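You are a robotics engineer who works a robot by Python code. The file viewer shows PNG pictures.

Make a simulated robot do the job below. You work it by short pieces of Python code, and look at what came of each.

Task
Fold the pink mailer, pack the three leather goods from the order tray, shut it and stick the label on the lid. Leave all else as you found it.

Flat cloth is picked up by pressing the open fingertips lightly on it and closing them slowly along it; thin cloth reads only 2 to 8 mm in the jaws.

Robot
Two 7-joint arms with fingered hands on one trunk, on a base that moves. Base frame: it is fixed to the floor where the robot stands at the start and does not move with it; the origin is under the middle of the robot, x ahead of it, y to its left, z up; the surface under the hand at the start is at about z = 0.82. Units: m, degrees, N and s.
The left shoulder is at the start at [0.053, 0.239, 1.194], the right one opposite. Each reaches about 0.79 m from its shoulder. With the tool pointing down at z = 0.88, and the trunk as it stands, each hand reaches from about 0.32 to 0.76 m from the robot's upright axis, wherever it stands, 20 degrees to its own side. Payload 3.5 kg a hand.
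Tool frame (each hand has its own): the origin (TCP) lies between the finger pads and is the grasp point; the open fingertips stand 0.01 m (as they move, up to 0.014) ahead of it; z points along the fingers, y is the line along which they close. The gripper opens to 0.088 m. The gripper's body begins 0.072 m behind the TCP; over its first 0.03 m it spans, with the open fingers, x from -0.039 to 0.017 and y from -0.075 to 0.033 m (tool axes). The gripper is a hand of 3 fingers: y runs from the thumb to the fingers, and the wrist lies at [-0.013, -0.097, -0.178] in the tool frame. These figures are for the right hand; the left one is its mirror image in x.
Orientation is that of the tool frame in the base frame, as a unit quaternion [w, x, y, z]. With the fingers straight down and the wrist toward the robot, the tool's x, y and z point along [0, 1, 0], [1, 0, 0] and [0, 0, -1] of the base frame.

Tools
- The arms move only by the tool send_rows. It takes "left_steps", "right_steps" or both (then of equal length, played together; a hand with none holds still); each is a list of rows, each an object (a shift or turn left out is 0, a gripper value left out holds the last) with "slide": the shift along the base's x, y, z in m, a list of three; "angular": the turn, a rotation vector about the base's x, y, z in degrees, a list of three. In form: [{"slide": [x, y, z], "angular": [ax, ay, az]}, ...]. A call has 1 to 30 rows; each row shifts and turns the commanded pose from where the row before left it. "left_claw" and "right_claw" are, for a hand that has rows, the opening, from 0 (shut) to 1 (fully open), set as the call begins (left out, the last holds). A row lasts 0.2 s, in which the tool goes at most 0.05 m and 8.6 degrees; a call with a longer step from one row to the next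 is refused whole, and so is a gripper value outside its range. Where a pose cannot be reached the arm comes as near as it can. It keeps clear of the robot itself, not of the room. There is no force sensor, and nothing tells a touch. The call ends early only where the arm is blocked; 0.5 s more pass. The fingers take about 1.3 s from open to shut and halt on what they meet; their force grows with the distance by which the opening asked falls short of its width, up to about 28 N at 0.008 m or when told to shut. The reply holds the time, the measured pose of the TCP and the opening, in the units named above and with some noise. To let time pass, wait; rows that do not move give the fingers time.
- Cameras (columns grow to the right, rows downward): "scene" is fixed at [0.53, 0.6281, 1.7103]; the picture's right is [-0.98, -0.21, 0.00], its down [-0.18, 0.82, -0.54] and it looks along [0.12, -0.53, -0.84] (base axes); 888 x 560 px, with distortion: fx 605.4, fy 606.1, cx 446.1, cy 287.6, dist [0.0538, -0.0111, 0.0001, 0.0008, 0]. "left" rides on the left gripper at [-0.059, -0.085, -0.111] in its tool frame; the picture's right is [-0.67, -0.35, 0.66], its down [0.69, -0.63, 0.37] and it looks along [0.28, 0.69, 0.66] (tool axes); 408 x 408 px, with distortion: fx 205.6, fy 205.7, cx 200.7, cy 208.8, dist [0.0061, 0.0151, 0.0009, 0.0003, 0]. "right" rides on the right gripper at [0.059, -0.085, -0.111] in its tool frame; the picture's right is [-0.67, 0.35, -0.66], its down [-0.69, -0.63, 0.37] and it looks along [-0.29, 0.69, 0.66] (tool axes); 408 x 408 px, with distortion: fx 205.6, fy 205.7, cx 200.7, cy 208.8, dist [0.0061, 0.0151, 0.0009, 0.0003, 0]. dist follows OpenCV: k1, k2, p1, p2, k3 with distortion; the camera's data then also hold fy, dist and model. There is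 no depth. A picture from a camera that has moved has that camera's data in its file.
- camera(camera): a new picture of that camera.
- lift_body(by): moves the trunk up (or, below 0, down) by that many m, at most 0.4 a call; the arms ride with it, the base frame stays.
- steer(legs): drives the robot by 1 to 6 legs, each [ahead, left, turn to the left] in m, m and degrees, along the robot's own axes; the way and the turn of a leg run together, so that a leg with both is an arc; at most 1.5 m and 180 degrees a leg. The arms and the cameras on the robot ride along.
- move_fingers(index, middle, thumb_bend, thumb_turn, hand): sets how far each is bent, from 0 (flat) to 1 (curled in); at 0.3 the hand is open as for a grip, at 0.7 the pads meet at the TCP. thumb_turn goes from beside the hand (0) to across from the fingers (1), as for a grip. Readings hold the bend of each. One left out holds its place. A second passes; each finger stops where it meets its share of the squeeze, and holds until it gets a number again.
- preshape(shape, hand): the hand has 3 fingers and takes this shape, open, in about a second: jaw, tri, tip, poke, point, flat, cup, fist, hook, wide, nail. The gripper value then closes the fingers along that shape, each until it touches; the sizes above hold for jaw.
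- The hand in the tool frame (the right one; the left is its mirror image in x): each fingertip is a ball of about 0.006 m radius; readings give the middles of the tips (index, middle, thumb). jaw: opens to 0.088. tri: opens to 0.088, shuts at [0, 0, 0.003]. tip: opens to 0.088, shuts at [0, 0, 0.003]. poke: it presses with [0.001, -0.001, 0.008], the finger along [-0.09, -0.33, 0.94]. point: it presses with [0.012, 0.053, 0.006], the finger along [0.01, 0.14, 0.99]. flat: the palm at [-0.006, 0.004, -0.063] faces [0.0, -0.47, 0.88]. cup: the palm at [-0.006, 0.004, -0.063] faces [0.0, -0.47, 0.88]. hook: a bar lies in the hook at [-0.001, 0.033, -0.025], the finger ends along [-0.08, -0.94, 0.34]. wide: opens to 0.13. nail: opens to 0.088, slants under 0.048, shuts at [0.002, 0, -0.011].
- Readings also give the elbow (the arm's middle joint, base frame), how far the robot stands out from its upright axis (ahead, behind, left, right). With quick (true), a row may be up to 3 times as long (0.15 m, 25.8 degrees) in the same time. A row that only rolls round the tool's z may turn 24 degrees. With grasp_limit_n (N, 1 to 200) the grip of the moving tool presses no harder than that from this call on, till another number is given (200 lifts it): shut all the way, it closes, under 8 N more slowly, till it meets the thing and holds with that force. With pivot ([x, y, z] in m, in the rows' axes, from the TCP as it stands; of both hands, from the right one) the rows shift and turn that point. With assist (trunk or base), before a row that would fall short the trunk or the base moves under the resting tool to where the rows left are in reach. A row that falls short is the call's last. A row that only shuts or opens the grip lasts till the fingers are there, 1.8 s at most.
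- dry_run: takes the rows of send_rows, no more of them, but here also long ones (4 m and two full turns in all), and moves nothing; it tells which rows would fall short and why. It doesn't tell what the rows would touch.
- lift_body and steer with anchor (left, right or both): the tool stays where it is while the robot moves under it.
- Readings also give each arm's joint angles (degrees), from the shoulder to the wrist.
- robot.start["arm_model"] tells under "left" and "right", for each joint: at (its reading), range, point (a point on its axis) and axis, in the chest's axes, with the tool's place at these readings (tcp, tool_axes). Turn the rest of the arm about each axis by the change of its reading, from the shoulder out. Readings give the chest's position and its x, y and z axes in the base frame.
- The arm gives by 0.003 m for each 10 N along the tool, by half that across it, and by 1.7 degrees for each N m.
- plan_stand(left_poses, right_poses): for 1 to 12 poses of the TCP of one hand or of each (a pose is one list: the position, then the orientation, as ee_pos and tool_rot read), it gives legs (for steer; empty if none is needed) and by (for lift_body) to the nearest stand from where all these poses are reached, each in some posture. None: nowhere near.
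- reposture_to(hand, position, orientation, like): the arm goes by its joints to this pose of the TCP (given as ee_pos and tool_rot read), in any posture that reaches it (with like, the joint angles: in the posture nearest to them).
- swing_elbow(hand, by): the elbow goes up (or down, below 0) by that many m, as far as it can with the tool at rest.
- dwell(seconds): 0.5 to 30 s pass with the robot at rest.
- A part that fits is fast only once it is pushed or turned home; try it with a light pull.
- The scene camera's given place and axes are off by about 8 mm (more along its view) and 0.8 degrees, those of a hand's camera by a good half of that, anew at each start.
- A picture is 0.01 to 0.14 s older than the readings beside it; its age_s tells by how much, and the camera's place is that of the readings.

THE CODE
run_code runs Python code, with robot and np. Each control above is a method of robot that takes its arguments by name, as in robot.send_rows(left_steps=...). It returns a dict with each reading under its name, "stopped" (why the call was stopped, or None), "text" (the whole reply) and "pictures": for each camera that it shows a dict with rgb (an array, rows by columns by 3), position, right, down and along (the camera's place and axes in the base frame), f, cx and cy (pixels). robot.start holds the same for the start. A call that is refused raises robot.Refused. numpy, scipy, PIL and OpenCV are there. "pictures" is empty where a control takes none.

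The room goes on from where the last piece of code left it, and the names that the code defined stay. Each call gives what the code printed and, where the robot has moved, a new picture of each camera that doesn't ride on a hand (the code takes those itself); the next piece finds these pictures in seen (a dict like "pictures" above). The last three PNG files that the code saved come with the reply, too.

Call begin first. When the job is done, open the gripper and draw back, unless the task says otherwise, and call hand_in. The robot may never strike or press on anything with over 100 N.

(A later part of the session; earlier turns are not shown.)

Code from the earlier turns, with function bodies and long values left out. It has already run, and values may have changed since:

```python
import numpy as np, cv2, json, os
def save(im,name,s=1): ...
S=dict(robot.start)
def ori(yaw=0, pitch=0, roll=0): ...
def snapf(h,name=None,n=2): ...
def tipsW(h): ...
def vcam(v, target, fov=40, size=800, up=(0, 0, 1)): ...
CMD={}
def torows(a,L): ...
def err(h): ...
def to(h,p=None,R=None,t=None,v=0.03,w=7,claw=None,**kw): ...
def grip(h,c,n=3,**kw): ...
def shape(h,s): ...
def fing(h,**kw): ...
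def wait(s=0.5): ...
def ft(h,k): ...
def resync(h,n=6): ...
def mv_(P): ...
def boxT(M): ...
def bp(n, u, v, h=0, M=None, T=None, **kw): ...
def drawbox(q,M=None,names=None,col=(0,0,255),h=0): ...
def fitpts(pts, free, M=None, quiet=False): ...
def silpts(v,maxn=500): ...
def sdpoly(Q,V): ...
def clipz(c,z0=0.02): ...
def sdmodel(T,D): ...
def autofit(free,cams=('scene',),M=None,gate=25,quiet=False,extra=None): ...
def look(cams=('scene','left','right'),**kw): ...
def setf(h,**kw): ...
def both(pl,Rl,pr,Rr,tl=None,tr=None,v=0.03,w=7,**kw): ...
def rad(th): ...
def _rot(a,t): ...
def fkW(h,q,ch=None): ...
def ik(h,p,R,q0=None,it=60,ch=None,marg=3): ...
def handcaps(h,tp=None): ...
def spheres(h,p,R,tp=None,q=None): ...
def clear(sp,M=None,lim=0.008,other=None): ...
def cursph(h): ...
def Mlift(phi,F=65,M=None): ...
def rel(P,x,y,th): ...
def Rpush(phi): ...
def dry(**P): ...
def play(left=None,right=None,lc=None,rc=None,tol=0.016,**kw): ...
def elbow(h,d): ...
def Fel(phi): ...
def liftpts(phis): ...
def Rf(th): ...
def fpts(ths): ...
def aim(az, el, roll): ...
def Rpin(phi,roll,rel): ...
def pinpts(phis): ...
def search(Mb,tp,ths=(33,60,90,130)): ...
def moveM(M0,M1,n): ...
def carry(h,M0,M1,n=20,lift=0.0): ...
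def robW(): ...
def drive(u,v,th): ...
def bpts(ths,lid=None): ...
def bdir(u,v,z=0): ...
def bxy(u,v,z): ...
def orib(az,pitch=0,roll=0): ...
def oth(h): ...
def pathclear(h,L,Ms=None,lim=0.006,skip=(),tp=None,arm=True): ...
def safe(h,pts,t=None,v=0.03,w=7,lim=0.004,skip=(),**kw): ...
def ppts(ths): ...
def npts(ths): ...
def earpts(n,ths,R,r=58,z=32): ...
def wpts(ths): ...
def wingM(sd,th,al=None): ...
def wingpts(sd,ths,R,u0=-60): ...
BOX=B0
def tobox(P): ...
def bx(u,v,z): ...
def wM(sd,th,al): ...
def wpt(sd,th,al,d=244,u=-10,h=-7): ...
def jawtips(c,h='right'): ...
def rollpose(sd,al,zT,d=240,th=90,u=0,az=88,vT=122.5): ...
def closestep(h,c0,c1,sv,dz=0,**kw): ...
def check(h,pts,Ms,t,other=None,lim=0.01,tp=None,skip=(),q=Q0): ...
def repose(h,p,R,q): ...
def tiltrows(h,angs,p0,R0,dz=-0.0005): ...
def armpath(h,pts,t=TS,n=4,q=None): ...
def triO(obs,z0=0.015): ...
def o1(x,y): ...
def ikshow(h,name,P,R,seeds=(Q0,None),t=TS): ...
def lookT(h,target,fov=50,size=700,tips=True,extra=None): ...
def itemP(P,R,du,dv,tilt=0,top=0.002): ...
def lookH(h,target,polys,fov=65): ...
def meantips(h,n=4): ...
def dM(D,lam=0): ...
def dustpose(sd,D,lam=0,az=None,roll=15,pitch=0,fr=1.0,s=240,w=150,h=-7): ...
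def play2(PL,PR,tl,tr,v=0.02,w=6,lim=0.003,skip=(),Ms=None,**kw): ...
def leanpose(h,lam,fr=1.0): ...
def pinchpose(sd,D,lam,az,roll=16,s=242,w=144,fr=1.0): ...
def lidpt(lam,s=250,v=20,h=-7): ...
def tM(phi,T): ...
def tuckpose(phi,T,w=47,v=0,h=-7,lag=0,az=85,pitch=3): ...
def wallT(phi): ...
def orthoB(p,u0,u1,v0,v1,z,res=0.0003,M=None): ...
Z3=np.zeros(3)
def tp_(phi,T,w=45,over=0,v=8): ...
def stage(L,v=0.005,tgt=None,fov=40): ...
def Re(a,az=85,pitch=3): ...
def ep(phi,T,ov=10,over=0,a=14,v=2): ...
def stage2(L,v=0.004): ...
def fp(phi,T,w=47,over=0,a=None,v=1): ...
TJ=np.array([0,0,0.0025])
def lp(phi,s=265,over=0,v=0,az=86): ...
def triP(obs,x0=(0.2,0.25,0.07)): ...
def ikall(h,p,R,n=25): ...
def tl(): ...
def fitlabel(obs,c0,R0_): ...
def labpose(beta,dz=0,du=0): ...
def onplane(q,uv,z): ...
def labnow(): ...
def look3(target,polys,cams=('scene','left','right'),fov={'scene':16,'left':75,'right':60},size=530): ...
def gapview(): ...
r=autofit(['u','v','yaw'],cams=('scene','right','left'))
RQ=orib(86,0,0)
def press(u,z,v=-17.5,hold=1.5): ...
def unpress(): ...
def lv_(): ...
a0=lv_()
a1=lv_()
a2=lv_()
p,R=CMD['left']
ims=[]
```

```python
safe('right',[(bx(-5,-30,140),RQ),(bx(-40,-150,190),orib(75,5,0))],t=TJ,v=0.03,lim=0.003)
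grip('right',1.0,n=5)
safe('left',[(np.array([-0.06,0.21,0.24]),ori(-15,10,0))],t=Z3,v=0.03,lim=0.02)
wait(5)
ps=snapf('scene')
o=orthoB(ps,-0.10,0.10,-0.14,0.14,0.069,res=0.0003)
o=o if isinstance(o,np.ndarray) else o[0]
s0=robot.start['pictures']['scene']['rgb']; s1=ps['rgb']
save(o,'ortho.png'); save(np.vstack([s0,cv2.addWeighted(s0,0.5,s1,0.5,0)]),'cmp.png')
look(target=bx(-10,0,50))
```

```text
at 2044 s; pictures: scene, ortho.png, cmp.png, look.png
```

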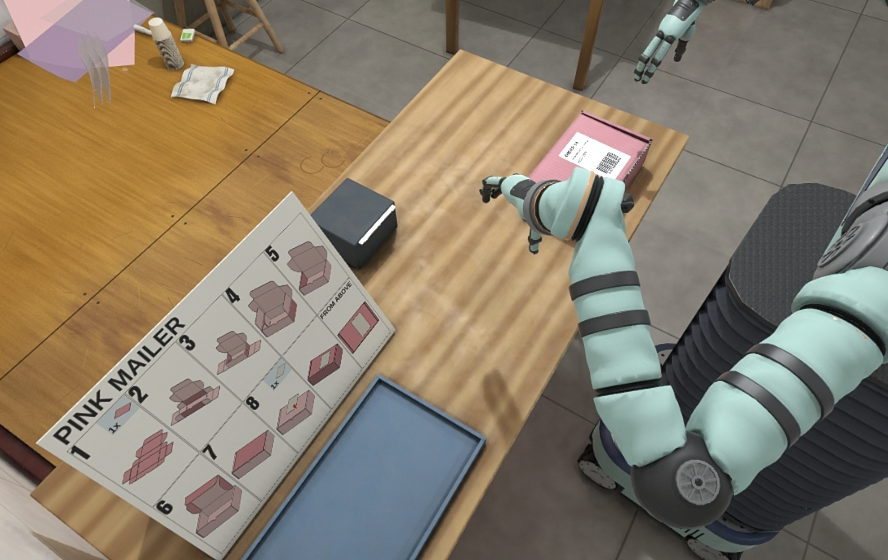

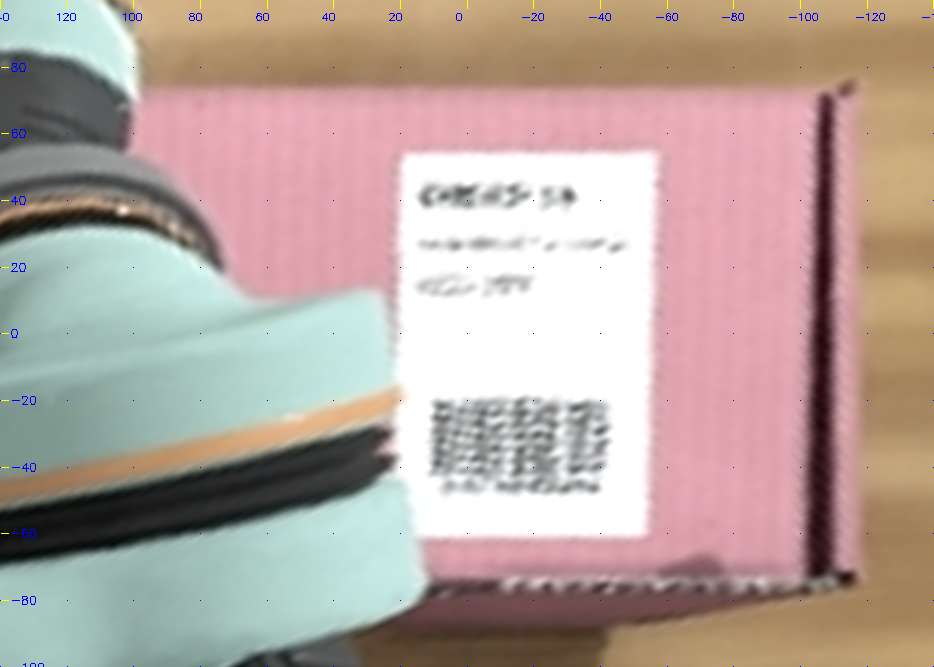

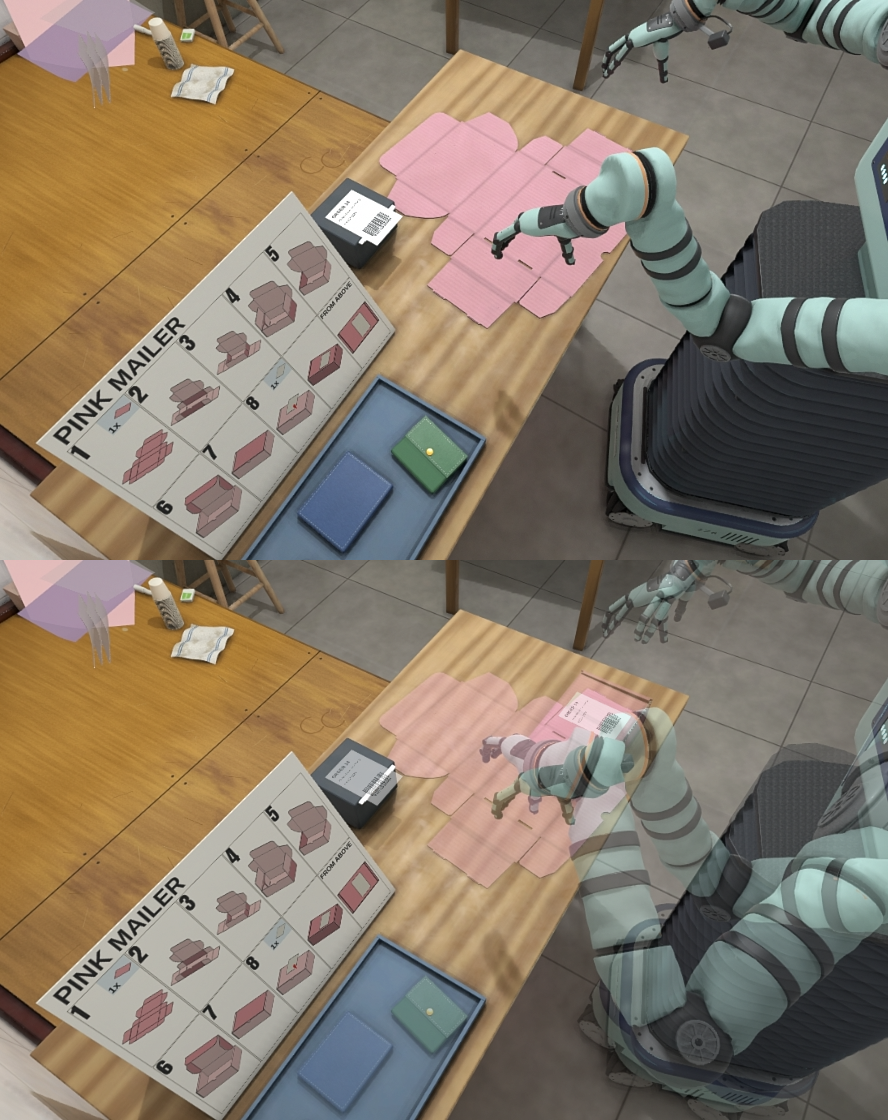

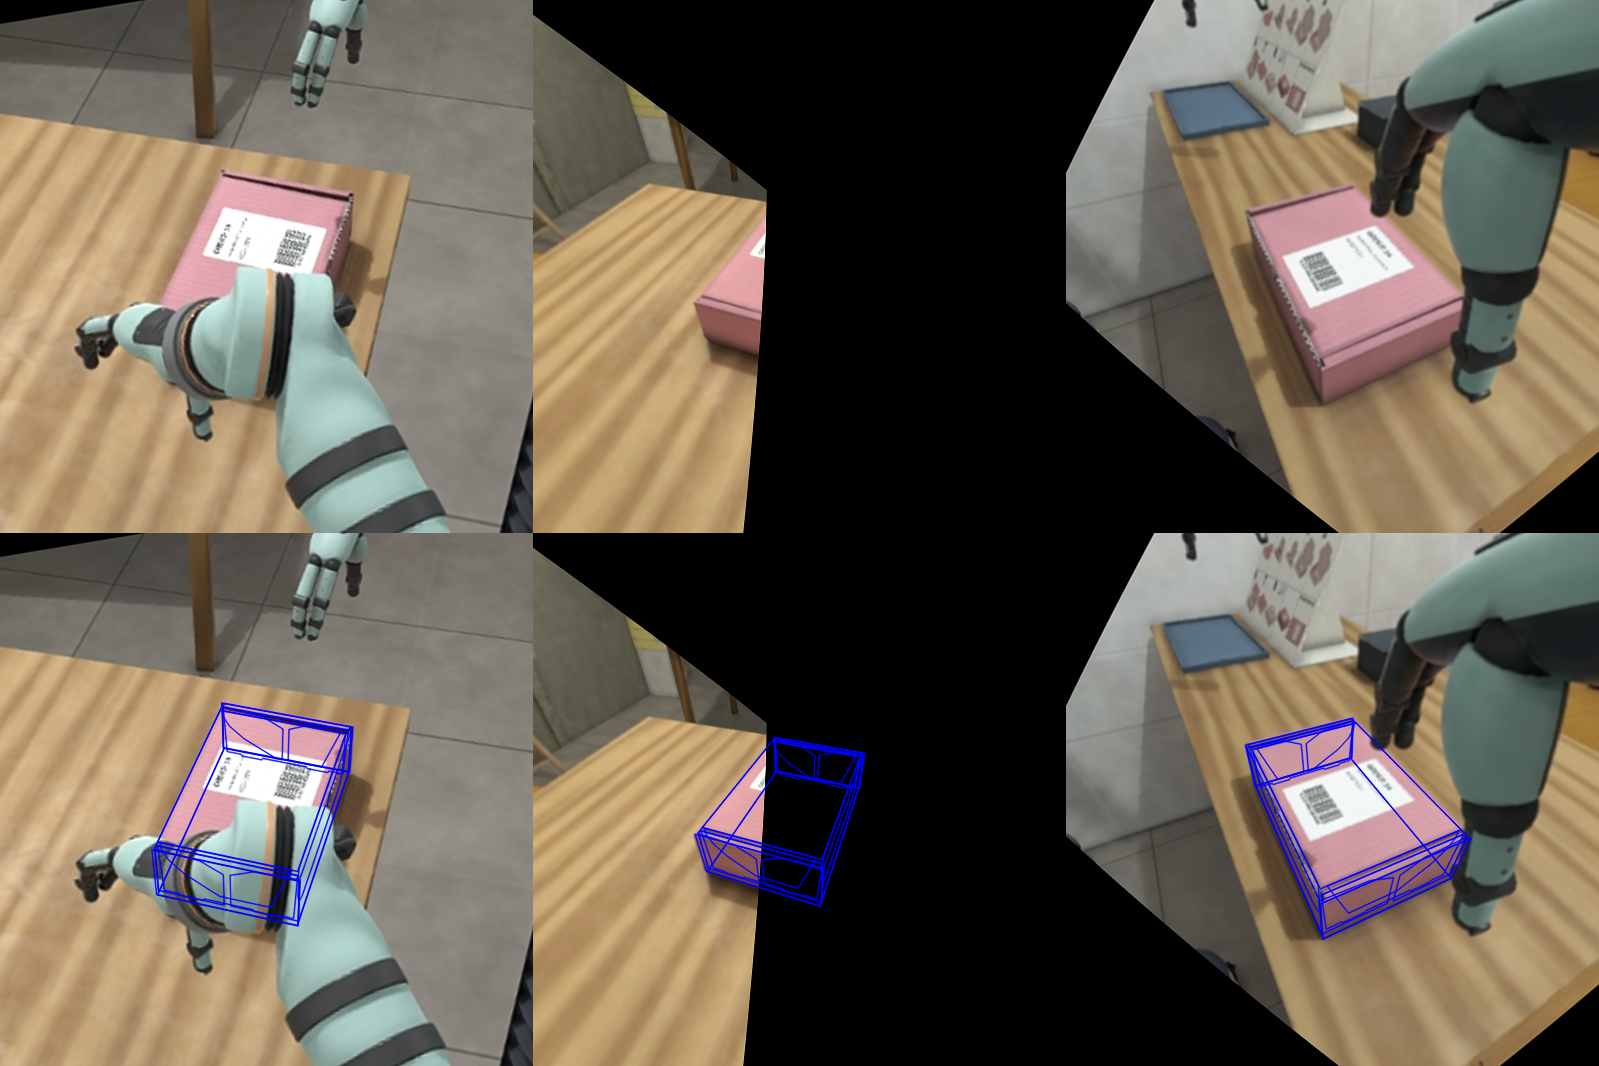

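```python
u,v,th=robW(); drive(u-0.10,v,th)
wait(15)
ps=snapf('scene'); pr=snapf('right')
save(np.hstack([vcam(ps,bx(0,0,50),fov=17,size=780)['rgb'],vcam(pr,bx(0,0,50),fov=45,size=780)['rgb']]),'look.png')
for h in ('left','right'): print(h,tobox(tipsW(h)).round(0).tolist(),S[h+'_gripper_width'])
```

```text
drive None [-0.5963 -0.1266  2.5   ]
left offset [ 0.0508  0.4827 -0.85  ] [0.4331 0.1196 0.4924] [0. 0. 0.]
right offset [-1.3622  0.256  -0.6   ] [0.669  0.5303 0.3742] [0. 0. 0.]
left [[-70.0, 317.0, 246.0], [-65.0, 330.0, 244.0], [-159.0, 358.0, 229.0]] 0.0854
right [[-132.0, -89.0, 195.0], [-118.0, -91.0, 193.0], [-153.0, -186.0, 188.0]] 0.0799
at 2085 s; pictures: scene, look.png
```

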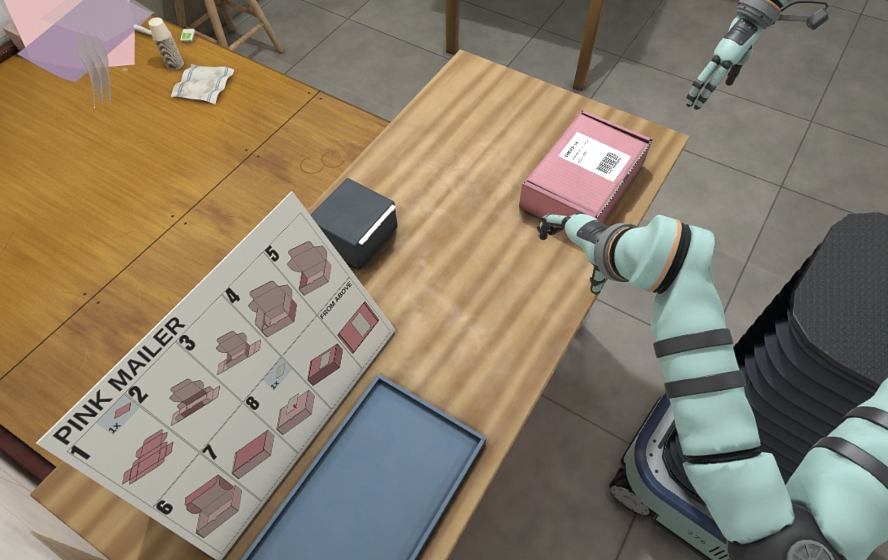

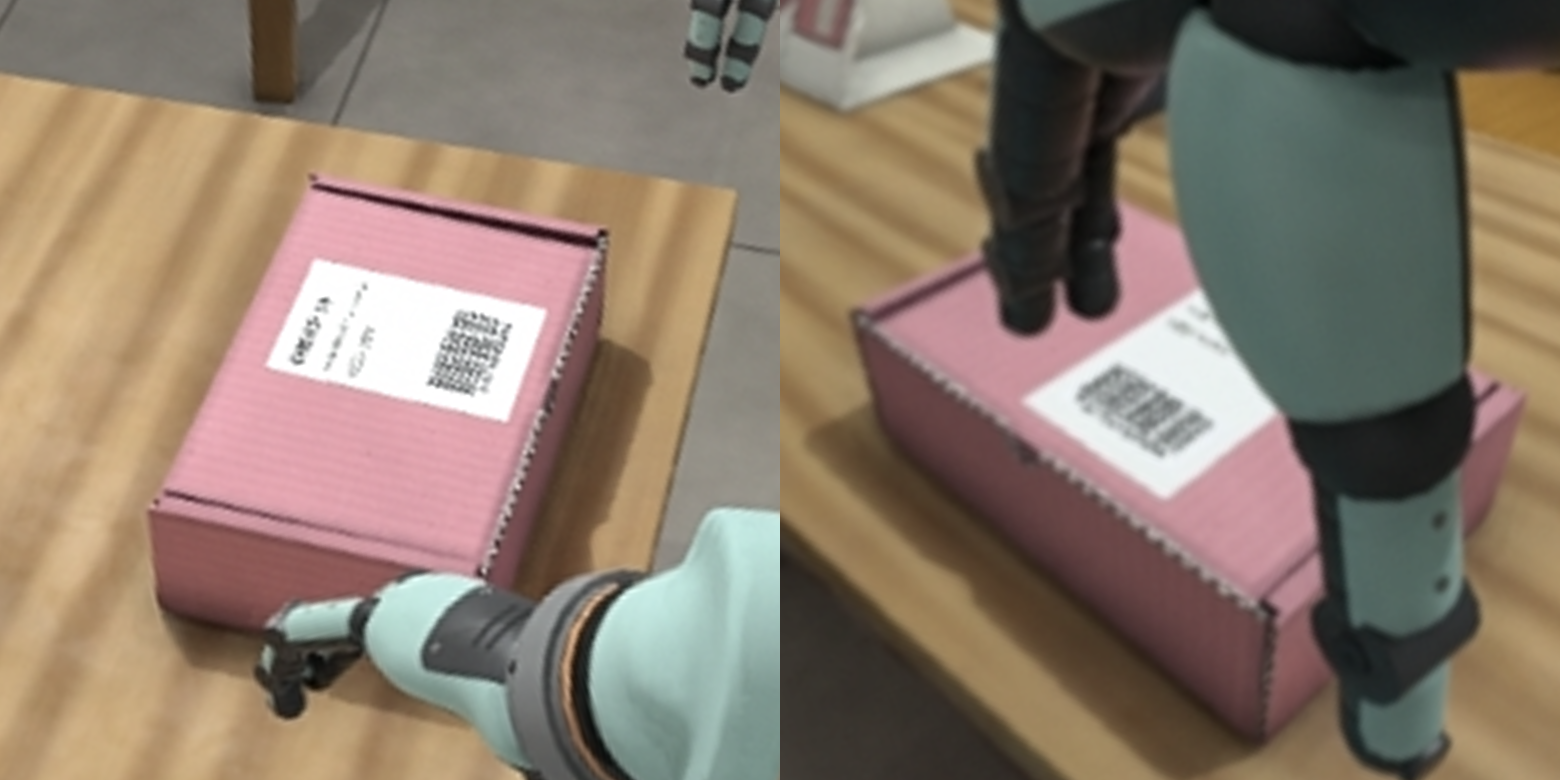

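Request:
hand_in()

```text
Handed in.
```

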